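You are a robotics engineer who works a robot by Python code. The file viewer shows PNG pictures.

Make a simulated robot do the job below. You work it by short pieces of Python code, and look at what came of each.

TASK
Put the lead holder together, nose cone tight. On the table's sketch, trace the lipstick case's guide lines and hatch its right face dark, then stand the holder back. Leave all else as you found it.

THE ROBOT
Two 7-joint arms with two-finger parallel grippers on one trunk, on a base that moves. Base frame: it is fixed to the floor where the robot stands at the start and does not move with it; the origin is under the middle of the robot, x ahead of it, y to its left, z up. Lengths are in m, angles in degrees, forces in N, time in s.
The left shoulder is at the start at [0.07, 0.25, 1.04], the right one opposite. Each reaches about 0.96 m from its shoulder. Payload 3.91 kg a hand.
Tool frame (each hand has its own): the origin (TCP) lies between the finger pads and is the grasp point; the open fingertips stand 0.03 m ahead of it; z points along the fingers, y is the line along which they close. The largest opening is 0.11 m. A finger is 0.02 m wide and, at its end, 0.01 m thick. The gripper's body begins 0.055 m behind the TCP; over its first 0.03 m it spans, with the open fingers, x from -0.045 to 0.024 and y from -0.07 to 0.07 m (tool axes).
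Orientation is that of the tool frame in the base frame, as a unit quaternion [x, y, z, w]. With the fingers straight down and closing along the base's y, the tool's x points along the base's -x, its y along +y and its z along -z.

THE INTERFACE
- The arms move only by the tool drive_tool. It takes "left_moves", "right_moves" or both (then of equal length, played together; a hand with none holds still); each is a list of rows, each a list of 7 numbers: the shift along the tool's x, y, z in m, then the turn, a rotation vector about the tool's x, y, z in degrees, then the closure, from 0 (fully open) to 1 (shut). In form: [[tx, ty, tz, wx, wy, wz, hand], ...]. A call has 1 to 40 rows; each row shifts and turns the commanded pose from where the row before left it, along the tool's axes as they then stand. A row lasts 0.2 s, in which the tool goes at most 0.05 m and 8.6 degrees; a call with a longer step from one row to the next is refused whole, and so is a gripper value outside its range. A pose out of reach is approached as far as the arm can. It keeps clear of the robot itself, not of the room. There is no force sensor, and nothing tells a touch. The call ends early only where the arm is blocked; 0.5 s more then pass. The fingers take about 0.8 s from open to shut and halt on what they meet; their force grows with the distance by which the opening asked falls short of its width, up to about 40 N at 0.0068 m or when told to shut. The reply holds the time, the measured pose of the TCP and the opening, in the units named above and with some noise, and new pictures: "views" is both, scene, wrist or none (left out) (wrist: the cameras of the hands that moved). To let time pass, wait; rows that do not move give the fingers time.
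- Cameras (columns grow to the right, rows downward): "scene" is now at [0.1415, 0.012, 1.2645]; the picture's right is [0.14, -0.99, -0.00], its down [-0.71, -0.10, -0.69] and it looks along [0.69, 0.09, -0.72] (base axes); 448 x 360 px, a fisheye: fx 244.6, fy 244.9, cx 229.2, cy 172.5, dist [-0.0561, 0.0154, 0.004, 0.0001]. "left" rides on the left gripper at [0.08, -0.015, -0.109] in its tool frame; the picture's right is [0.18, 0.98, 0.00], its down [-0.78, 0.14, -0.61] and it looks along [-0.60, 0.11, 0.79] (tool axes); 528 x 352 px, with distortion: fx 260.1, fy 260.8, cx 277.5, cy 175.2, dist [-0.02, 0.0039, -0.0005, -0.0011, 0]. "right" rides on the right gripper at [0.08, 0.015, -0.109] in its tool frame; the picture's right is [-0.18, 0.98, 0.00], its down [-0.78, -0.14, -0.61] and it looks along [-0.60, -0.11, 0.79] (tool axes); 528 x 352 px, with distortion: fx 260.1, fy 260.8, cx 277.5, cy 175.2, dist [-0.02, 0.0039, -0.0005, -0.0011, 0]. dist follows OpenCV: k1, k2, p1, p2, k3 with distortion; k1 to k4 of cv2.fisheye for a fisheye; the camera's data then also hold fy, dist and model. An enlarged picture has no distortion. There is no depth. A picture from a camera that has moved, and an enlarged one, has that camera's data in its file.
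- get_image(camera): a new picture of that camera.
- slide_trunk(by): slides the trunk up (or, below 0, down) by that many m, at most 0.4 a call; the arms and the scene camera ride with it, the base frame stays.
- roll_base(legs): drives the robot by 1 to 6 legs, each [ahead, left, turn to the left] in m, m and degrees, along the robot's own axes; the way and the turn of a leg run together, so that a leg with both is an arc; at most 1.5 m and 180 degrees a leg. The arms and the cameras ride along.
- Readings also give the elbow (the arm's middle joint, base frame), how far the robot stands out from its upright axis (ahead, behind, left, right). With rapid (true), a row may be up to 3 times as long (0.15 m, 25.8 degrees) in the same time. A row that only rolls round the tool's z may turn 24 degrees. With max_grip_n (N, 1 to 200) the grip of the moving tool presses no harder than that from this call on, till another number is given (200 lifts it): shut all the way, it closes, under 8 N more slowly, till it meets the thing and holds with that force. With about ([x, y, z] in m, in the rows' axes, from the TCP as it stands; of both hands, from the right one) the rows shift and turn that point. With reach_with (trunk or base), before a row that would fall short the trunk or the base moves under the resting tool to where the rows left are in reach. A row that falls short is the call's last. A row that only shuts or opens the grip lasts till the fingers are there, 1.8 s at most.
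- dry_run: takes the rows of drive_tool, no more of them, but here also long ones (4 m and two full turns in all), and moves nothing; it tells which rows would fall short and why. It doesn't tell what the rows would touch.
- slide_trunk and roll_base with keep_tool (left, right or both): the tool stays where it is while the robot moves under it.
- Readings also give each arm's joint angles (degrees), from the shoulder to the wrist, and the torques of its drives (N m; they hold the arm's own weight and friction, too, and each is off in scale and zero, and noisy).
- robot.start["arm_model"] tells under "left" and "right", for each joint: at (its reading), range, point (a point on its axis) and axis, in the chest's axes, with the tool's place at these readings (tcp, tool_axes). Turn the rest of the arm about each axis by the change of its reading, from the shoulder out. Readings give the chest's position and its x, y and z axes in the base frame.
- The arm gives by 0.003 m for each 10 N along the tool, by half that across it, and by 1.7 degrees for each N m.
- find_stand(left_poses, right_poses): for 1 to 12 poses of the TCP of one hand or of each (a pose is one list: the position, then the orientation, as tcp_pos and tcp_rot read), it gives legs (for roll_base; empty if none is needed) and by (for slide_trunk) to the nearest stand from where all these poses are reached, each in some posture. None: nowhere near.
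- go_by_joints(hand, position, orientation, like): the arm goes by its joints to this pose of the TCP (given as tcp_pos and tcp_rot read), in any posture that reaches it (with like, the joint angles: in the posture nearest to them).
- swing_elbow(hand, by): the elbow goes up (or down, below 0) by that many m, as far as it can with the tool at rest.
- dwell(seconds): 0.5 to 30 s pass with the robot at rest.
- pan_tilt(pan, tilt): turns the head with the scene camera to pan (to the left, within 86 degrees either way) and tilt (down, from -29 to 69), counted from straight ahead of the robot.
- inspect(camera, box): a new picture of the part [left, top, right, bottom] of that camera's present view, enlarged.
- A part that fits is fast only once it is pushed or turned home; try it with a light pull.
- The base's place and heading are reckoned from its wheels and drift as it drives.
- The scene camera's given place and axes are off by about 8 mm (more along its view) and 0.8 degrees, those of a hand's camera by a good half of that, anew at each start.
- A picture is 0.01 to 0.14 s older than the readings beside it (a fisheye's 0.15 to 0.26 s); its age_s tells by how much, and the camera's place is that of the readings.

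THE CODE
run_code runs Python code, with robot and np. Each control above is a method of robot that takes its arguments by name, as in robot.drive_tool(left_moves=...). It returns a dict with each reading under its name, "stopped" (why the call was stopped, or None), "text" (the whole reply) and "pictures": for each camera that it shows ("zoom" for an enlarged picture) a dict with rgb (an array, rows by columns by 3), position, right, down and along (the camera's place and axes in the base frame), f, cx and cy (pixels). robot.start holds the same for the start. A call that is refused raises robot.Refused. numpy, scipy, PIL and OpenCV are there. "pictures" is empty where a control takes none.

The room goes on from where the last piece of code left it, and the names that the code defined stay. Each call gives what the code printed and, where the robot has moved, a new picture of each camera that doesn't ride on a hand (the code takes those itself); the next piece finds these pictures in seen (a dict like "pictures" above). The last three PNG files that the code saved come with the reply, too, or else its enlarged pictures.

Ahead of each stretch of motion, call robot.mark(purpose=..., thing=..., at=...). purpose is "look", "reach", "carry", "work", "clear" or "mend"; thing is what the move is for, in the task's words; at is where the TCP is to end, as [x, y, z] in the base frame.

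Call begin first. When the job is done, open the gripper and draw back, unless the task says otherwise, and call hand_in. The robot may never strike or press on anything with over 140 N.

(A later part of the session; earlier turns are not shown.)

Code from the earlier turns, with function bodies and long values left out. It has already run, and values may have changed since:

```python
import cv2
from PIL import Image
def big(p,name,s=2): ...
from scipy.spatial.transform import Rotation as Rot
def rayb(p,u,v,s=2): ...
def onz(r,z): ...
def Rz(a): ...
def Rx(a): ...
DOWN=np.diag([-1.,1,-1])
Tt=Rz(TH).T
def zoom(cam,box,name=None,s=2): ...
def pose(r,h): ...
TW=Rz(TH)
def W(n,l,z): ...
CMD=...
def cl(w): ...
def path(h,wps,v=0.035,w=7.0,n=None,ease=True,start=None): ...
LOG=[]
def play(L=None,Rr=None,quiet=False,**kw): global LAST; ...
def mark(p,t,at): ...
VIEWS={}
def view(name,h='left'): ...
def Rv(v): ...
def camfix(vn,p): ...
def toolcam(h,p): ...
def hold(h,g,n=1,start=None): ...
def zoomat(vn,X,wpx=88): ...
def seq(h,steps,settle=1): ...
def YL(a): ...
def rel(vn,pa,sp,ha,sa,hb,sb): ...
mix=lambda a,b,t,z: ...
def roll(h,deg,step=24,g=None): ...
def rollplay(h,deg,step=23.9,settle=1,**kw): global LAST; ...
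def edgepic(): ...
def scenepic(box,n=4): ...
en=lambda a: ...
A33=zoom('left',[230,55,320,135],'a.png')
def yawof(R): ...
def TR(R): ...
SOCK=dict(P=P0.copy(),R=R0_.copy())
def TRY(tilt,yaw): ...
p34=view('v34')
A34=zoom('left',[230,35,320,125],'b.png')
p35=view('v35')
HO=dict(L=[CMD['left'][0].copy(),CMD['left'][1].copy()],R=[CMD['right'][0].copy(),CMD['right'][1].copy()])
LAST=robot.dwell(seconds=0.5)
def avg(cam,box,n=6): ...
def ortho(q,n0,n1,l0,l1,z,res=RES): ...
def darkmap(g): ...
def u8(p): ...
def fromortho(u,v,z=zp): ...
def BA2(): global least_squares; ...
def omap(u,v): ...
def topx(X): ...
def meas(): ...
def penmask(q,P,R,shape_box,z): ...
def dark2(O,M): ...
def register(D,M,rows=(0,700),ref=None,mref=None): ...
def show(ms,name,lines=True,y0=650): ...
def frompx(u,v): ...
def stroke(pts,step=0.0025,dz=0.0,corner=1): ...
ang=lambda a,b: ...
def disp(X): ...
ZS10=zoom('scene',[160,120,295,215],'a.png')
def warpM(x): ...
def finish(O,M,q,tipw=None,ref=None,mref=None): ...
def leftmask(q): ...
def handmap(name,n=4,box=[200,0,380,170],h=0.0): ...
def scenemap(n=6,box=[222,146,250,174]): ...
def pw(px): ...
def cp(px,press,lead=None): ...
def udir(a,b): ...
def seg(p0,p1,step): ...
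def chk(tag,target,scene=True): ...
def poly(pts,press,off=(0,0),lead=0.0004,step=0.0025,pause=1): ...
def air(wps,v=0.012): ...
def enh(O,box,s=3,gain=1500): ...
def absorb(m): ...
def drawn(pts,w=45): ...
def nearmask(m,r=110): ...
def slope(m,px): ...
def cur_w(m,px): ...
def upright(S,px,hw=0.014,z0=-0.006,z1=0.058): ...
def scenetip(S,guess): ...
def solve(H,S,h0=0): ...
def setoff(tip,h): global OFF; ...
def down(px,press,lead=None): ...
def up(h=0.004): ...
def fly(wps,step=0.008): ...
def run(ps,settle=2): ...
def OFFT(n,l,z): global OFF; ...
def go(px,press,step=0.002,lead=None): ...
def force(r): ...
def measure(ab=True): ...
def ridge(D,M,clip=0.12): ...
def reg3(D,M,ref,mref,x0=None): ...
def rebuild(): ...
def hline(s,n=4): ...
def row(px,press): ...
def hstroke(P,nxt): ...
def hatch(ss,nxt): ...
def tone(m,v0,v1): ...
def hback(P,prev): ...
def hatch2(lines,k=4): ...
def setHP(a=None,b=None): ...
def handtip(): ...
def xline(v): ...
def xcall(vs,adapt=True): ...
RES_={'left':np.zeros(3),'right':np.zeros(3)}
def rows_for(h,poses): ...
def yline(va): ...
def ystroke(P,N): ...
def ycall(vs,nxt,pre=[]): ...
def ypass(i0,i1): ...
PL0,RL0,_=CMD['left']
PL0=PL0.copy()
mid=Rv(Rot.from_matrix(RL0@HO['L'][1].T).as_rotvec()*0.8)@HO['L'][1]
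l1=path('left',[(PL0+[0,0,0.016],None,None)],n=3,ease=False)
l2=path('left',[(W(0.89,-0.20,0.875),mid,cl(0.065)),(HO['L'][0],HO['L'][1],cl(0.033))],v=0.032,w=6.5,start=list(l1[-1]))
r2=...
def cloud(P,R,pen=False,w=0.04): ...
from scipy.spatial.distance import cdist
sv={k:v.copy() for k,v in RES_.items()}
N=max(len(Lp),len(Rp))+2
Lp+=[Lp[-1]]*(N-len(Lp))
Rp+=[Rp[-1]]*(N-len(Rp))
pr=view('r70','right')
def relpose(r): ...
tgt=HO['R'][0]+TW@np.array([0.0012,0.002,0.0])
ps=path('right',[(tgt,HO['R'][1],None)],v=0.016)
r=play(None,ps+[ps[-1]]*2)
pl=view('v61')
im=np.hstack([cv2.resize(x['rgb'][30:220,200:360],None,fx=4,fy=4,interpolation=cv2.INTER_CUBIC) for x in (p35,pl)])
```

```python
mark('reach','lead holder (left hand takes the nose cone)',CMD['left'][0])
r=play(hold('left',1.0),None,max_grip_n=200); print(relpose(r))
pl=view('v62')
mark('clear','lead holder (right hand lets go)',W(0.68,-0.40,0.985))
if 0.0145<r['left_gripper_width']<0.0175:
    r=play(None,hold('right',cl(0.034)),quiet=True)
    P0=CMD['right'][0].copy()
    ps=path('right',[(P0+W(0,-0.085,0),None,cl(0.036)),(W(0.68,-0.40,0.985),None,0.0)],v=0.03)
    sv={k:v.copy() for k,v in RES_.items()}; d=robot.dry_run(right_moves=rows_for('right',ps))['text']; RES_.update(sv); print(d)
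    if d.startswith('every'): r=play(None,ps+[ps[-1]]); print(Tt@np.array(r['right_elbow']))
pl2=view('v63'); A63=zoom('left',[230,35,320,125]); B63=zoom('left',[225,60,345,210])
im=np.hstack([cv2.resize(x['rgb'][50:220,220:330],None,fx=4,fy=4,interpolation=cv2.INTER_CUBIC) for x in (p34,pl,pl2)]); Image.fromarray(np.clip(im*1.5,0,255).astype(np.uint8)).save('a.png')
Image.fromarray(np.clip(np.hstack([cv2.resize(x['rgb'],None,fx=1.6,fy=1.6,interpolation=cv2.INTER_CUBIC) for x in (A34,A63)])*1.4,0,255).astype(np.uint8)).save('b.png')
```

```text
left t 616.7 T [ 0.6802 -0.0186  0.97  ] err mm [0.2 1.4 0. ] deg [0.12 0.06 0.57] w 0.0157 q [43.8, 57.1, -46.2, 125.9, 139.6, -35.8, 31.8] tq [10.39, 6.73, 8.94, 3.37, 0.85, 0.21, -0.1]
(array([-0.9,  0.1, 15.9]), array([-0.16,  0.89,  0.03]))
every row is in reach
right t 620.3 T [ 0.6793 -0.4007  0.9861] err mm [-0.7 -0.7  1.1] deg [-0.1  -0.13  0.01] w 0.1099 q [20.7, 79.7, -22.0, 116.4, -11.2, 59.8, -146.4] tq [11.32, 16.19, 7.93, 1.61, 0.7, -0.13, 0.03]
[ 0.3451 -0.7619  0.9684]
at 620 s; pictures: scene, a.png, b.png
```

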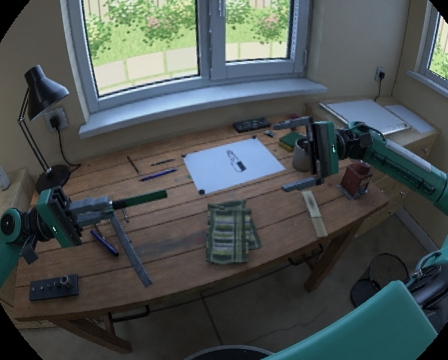

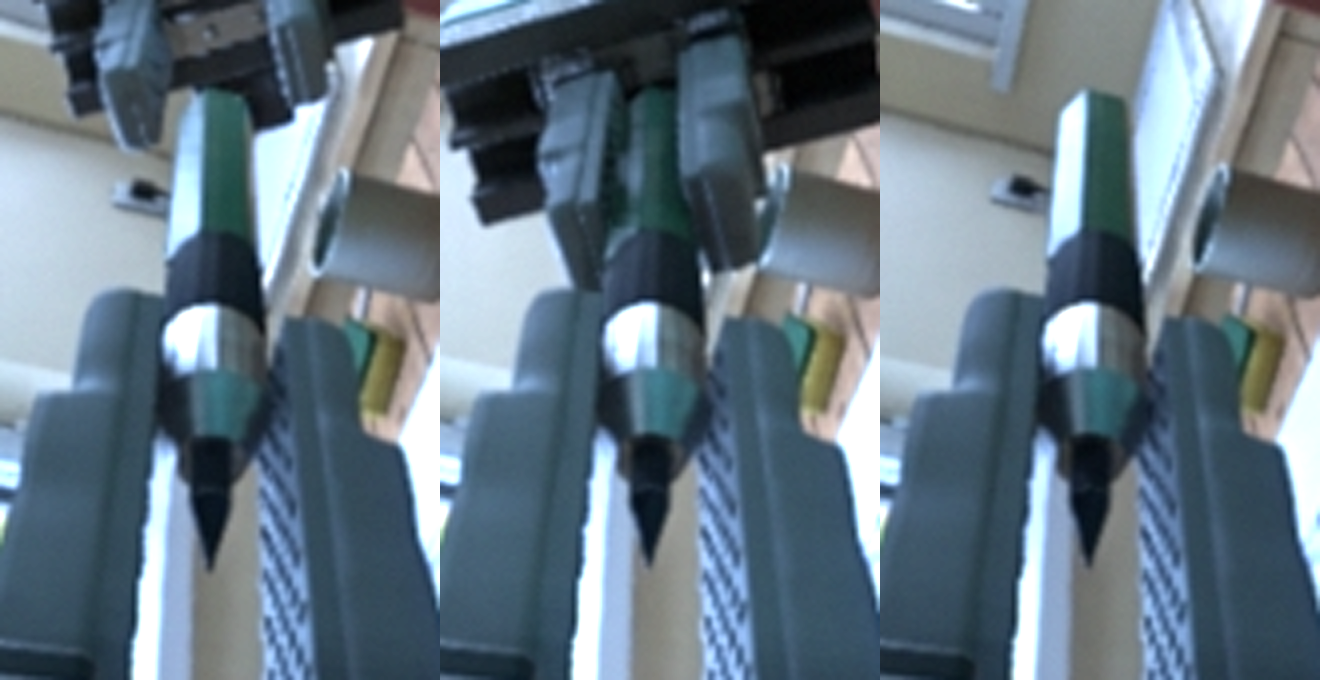

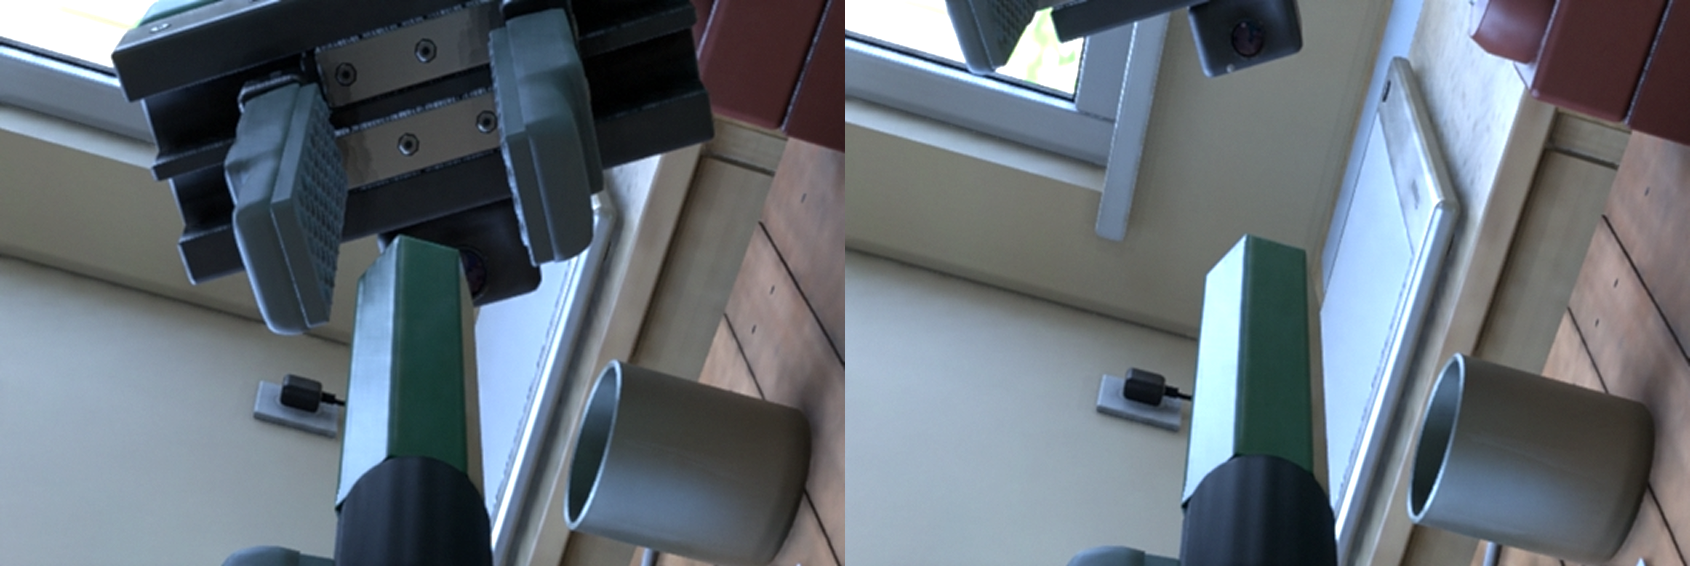

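```python
RS=SOCK['R']@Rz(-12); PS=SOCK['P'].copy()
mark('carry','lead holder to its stand',PS+[0,0,0.003])
ps=path('left',[(W(0.675,0.065,0.977),TRY(-48,165),None),(W(0.668,0.135,0.965),TRY(-14,130),None),(PS+[0,0,0.052],RS,None),(PS+[0,0,0.040],RS,None)],v=0.03,w=7.5)
print(len(ps),[round((p+R@np.array([0,0,0.134]))[2],3) for p,R,g in ps])
r=play(ps+[ps[-1]],None)
mark('look','the stand',PS+[0,0,0.040])
rr=robot.pan_tilt(pan=35,tilt=48); LAST=rr
Z64=zoom('scene',[212,135,248,180],'a.png'); p64=view('v64'); A64=zoom('left',[240,40,310,110],'b.png')
print(A33['f'],A33['cx'],A33['cy'],A33['rgb'].shape,A64['f'],A64['cx'],A64['cy']); big(A33,'c.png')
```

```text
23 [np.float64(0.966), np.float64(0.96), np.float64(0.951), np.float64(0.938), np.float64(0.925), np.float64(0.913), np.float64(0.901), np.float64(0.89), np.float64(0.88), np.float64(0.871), np.float64(0.862), np.float64(0.855), np.float64(0.847), np.float64(0.841), np.float64(0.836), np.float64(0.831), np.float64(0.825), np.float64(0.82), np.float64(0.815), np.float64(0.811), np.float64(0.808), np.float64(0.802), np.float64(0.795)]
left t 625.3 T [0.661  0.1626 0.9271] err mm [-1.6 -0.4 -1.4] deg [-0.15  0.07  0.47] w 0.0157 q [82.3, 62.7, -66.0, 128.5, 97.7, -105.1, -20.8] tq [10.66, 2.39, 8.49, -1.89, -0.05, -0.04, -0.04]
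1146.9 274.6 531.0 (354, 528, 3) 1307.3 276.1 681.2
at 627 s; pictures: scene, a.png, b.png, c.png
```

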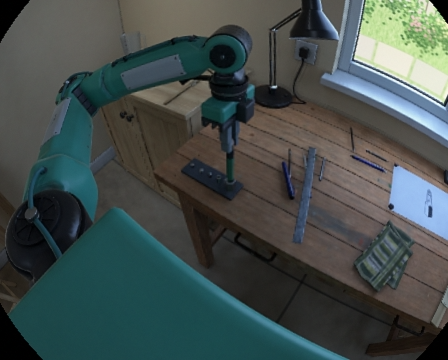

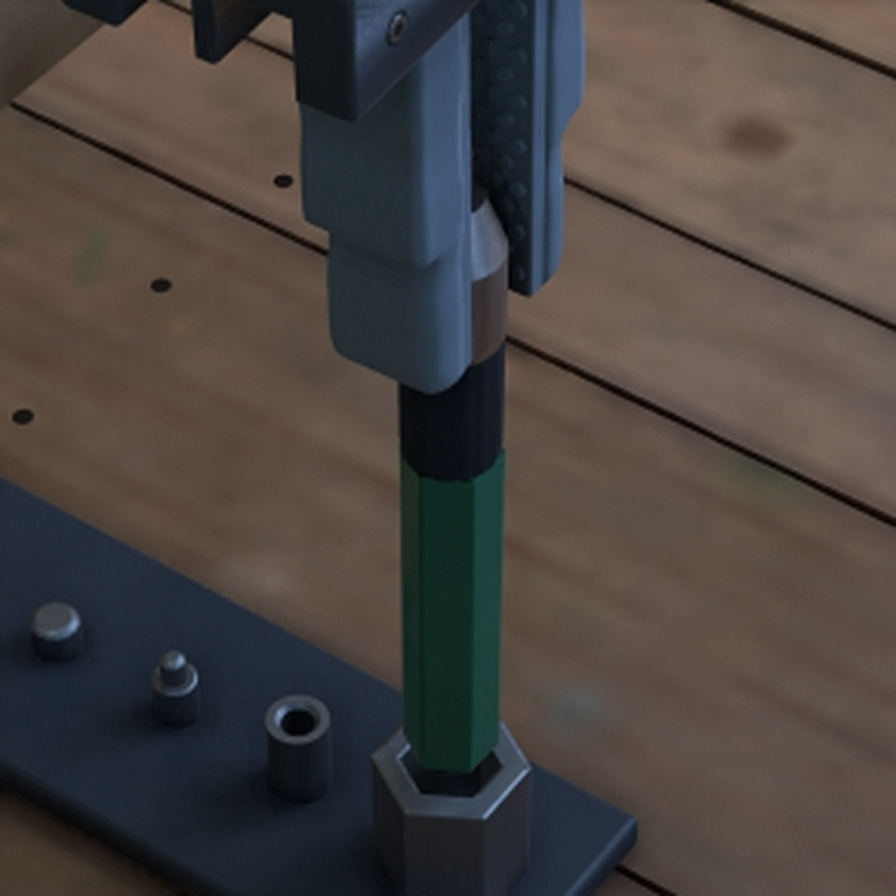

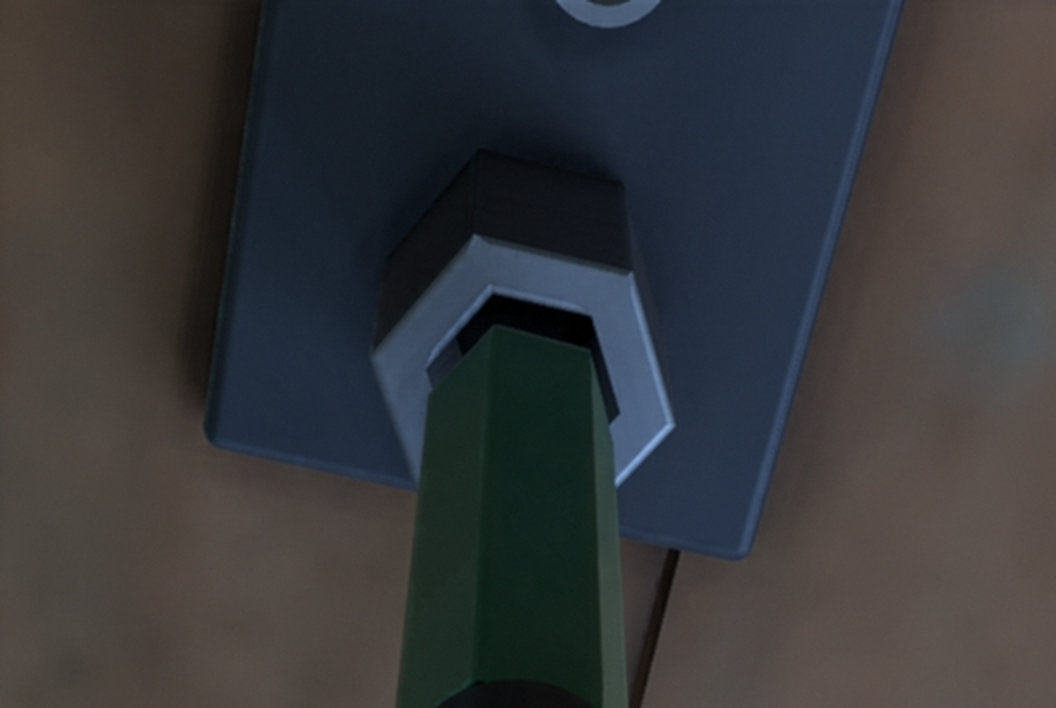

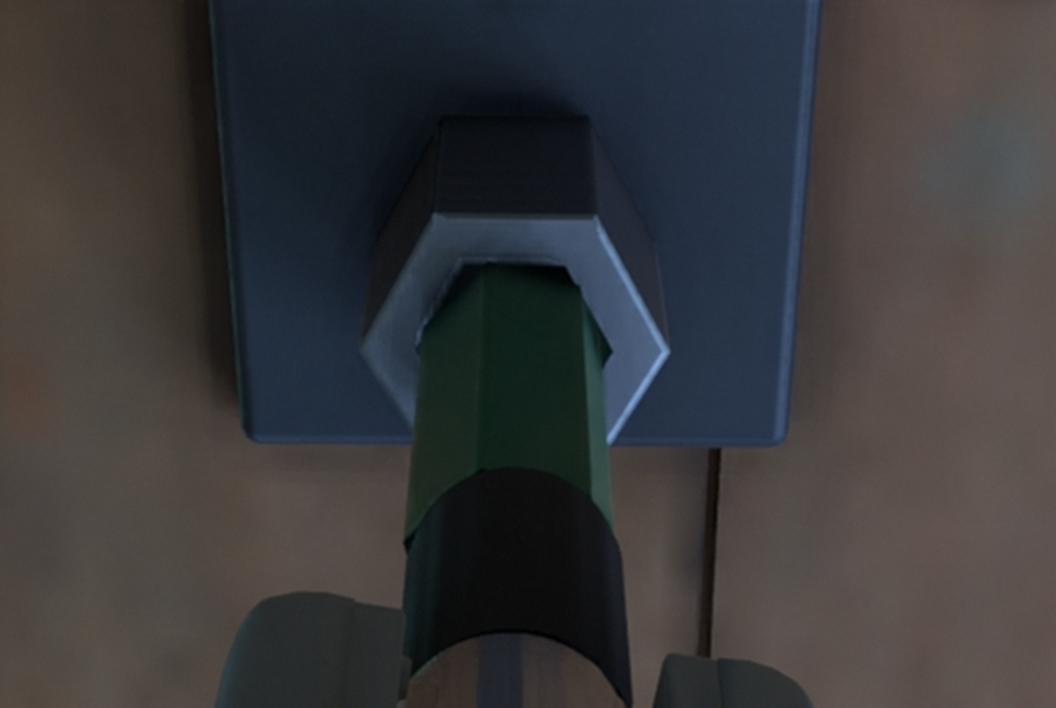

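```python
qt=toolcam('left',A64)
bar=np.array([onz(rayb(qt,*uv),0.134) for uv in[(430,393),(495,325),(589,349),(612,428)]]); cb=(bar[0]+bar[3])/2
print('barrel',(bar*1000).round(1),cb*1000)
for z in (0.137,0.139,0.141):
    so=np.array([onz(rayb(qt,*uv),z) for uv in[(371,354),(474,235),(633,271),(674,426)]]); c=(so[0]+so[3])/2
    print(z,'socket c',(c*1000).round(2),'D',np.linalg.norm(so[0]-so[3])*1000,'d table',(Tt@RS@(c-cb)*1000).round(2),'ang',np.degrees(np.arctan2(*(so[3]-so[0])[:2])),np.degrees(np.arctan2(*(bar[2]-bar[1])[:2])))
VIEWS['tmp']=dict(p=Z64,h='scene'); qs=camfix('tmp',Z64)
sc=(onz(rayb(qs,372,757),0.787)+onz(rayb(qs,531,768),0.787))/2; print('socket scene',Tt@sc)
for z in (0.790,0.792,0.794):
    a,b=onz(rayb(qs,421,768),z),onz(rayb(qs,472,772),z); m=(a+b)/2; e=(b-a)/np.linalg.norm(b-a); nrm=np.array([-e[1],e[0],0]); nrm*=np.sign(nrm@(m-qs['position']))
    print(z,(Tt@(sc-(m+nrm*0.00735))*1000).round(2))
```

```text
barrel [[  1.5  -8.6 134. ]
 [  8.4  -3.8 134. ]
 [  7.8   4.7 134. ]
 [  1.3   8.1 134. ]] [  1.4289  -0.2605 134.    ]
0.137 socket c [  2.29  -0.21 137.  ] D 28.21579253312803 d table [ 0.03  0.85 -3.  ] ang -2.9608884828566238 -3.7221298104940352
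0.139 socket c [  1.65  -0.11 139.  ] D 28.44979261490928 d table [ 0.18  0.22 -5.  ] ang -2.9608884828566393 -3.7221298104940352
0.141 socket c [  1.01  -0.01 141.  ] D 28.683792696690535 d table [ 0.33 -0.41 -7.  ] ang -2.9608884828566553 -3.7221298104940352
socket scene [0.6618 0.1628 0.787 ]
0.79 [-2.44 -1.93 -3.  ]
0.792 [-1.13 -0.95 -5.  ]
0.794 [ 0.19  0.03 -7.  ]
at 627 s; pictures: none, as the robot has not moved
```

```python
mark('carry','lead holder into its stand',PS+[0,0,0.003])
ps=path('left',[(PS+W(0.0002,-0.0002,0.029),RS,None)],n=6,ease=False); r=play(ps+[ps[-1]],None)
Z65=zoom('scene',[212,145,248,190],'a.png'); A65=zoom('left',[240,40,310,110],'b.png')
```

```text
left t 628.5 T [0.662  0.1624 0.9185] err mm [-0.9 -0.4  1. ] deg [-0.28  0.29  0.47] w 0.0157 q [81.1, 63.0, -66.5, 128.7, 96.4, -104.1, -21.1] tq [10.54, 2.51, 8.18, -1.81, -0.37, -0.08, -0.02]
at 629 s; pictures: scene, a.png, b.png
```

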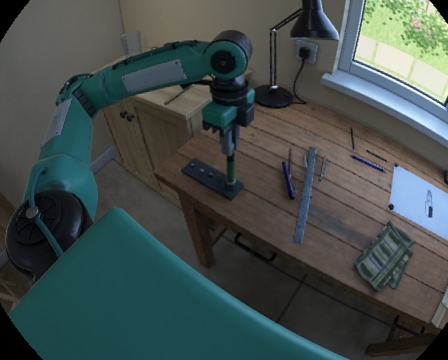

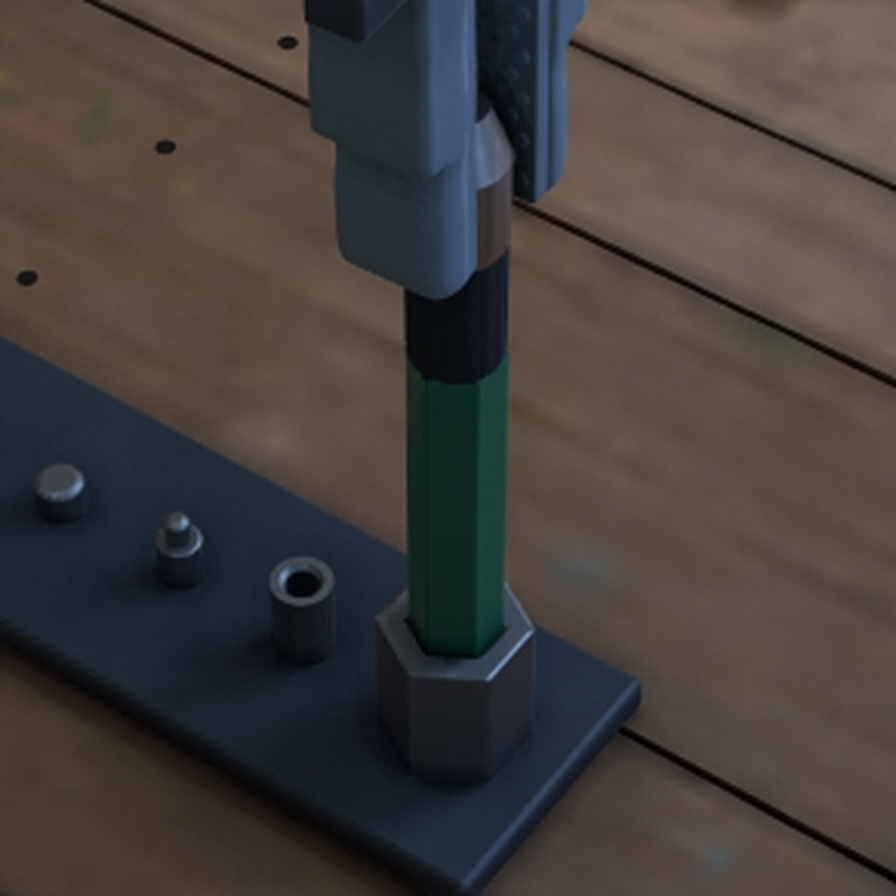

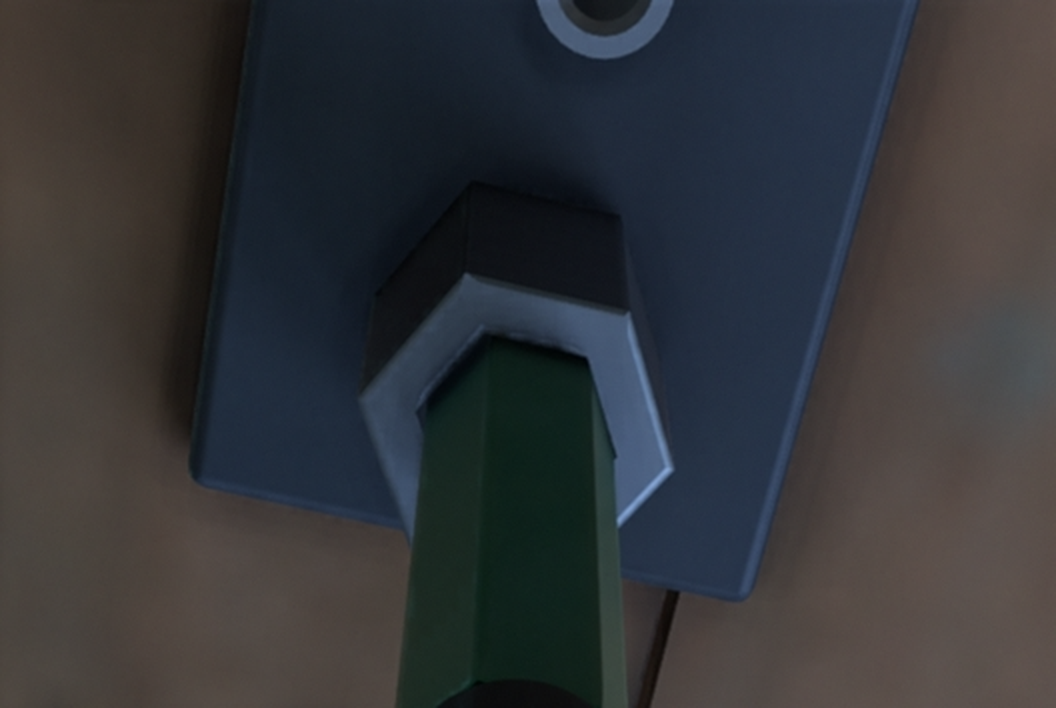

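```python
ps=path('left',[(PS+W(0.0,-0.0002,0.0012),RS,None)],n=8); r=play(ps+[ps[-1]],None)
Z66=zoom('scene',[212,145,248,190],'a.png'); A66=zoom('left',[240,50,310,120],'b.png')
for i in (40,41,42,43): print(Tt@pose(LOG[i][3],'left')[0],Tt@LOG[i][1],LOG[i][3]['left_joint torques'])
```

```text
left t 630.4 T [0.6618 0.1627 0.8928] err mm [-0.9 -0.1  3.1] deg [-0.12  0.32  0.31] w 0.0157 q [78.2, 63.6, -67.8, 129.5, 93.0, -101.7, -21.8] tq [8.79, 2.59, 6.24, -1.74, -0.34, -0.11, -0.06]
[0.6622 0.1627 0.893 ] [0.6627 0.163  0.8921] [10.25, 4.29, 8.39, -0.11, -0.18, -0.04, -0.05]
[0.6621 0.1625 0.8928] [0.6627 0.163  0.8915] [10.56, 3.52, 7.47, -0.87, -0.16, -0.09, -0.05]
[0.6625 0.1622 0.8931] [0.6627 0.163  0.8915] [10.55, 3.59, 8.17, -0.43, 0.02, 0.04, -0.13]
[0.6629 0.1621 0.893 ] [0.6627 0.163  0.8885] [8.2, 2.58, 6.12, -0.53, -0.13, 0.21, -0.22]
at 630 s; pictures: scene, a.png, b.png
```

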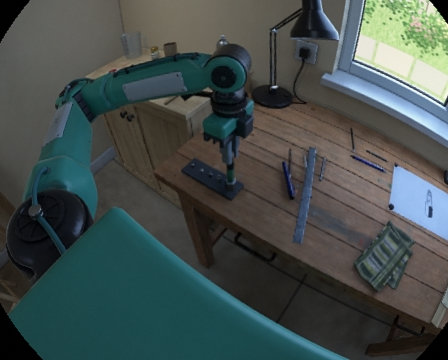

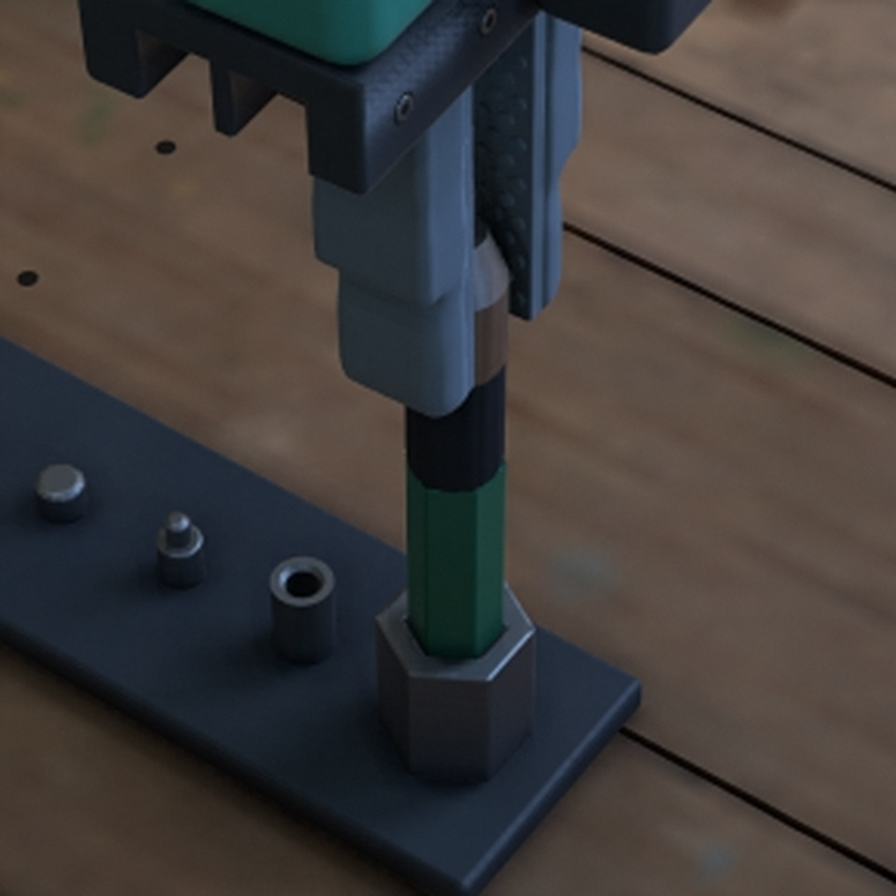

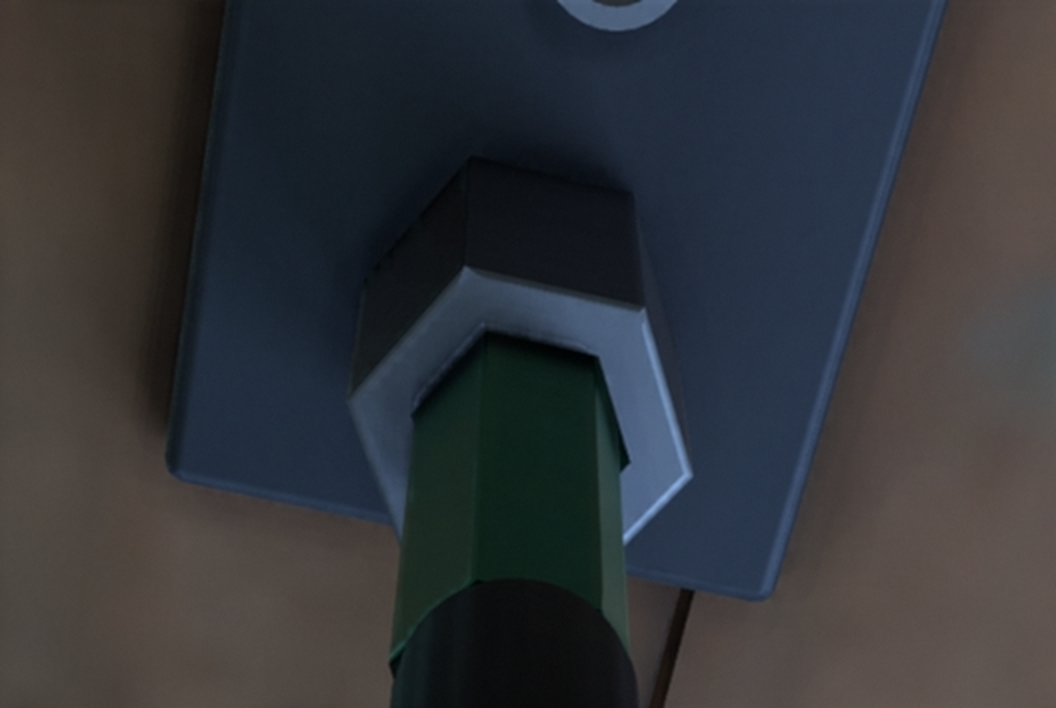

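```python
Pe=W(0.66,0.26,1.02); mark('clear','lead holder',Pe)
P1=PS+W(-0.0003,-0.0002,0.003)
o=[(P1,RS,1.0),(P1,RS,cl(0.03)),(P1,RS,cl(0.05)),(P1,RS,cl(0.06))]
ps=o+path('left',[(P1+[0,0,0.075],RS,0.0),(Pe,RS,0.0)],v=0.028,start=list(o[-1]))
sv={k:v.copy() for k,v in RES_.items()}; d=robot.dry_run(left_moves=rows_for('left',ps))['text']; RES_.update(sv); print(d)
if d.startswith('every'): r=play(ps+[ps[-1]]*2,None)
Z67=zoom('scene',[200,135,260,205],'a.png'); Z68=zoom('scene',[375,150,448,250],'b.png')
p=robot.get_image(camera='scene')['pictures']['scene']; big(p,'c.png')
```

```text
every row is in reach
left t 633.9 T [0.6587 0.259  1.0196] err mm [-1.3 -1.  -0.4] deg [0.01 0.1  0.37] w 0.1093 q [92.7, 72.8, -63.4, 120.5, 106.2, -114.1, -35.5] tq [9.51, -0.63, 7.87, -3.15, -0.28, -0.16, 0.0]
at 634 s; pictures: scene, a.png, b.png, c.png
```

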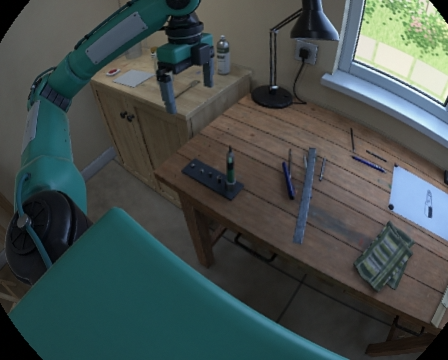

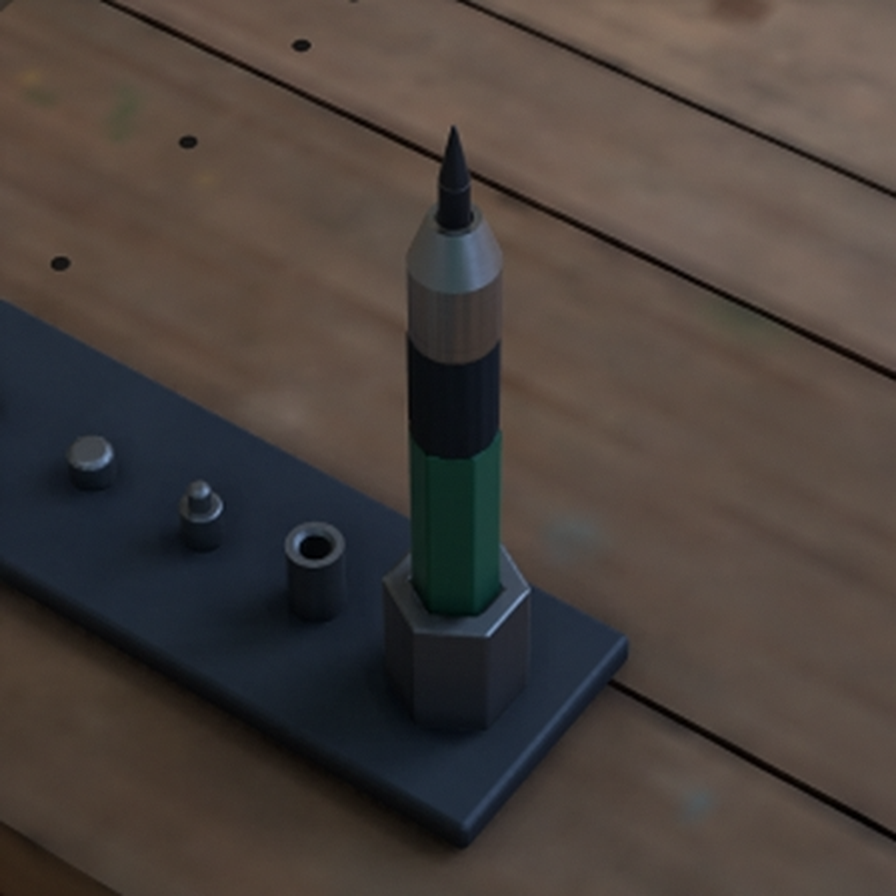

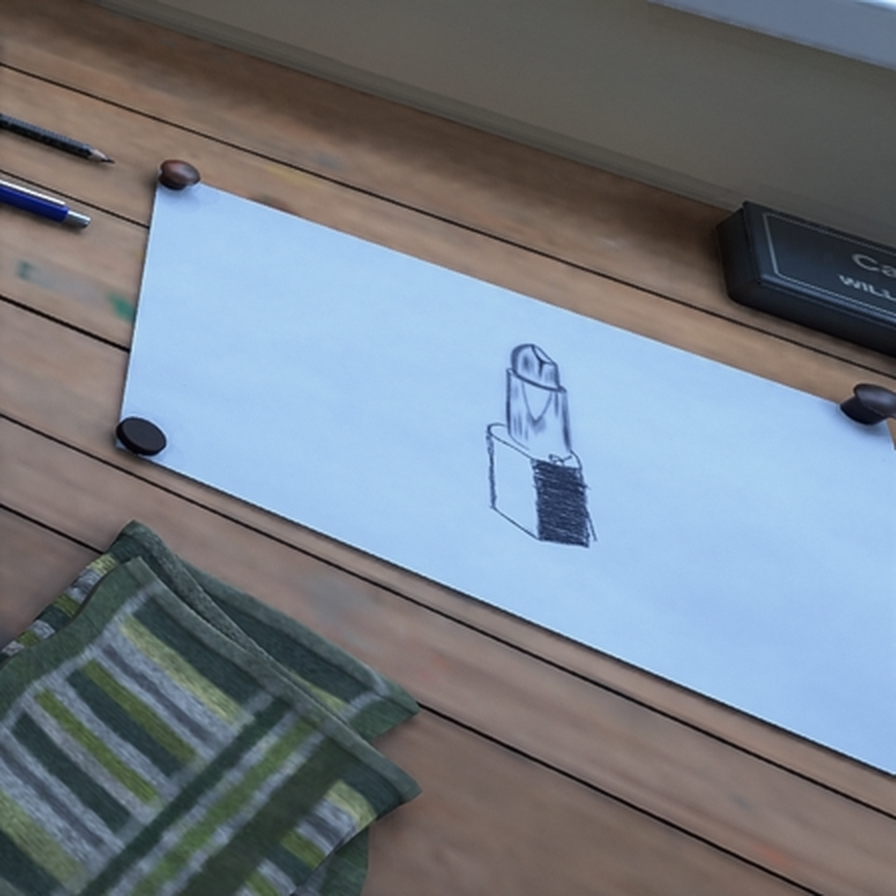

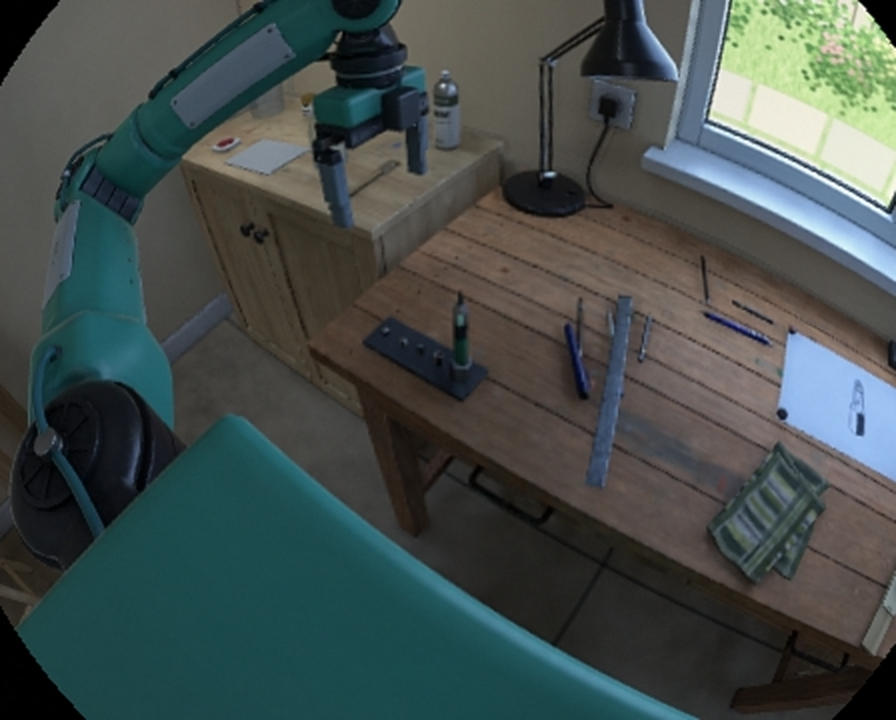

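Request:
hand_in()

```text
Handed in.
```

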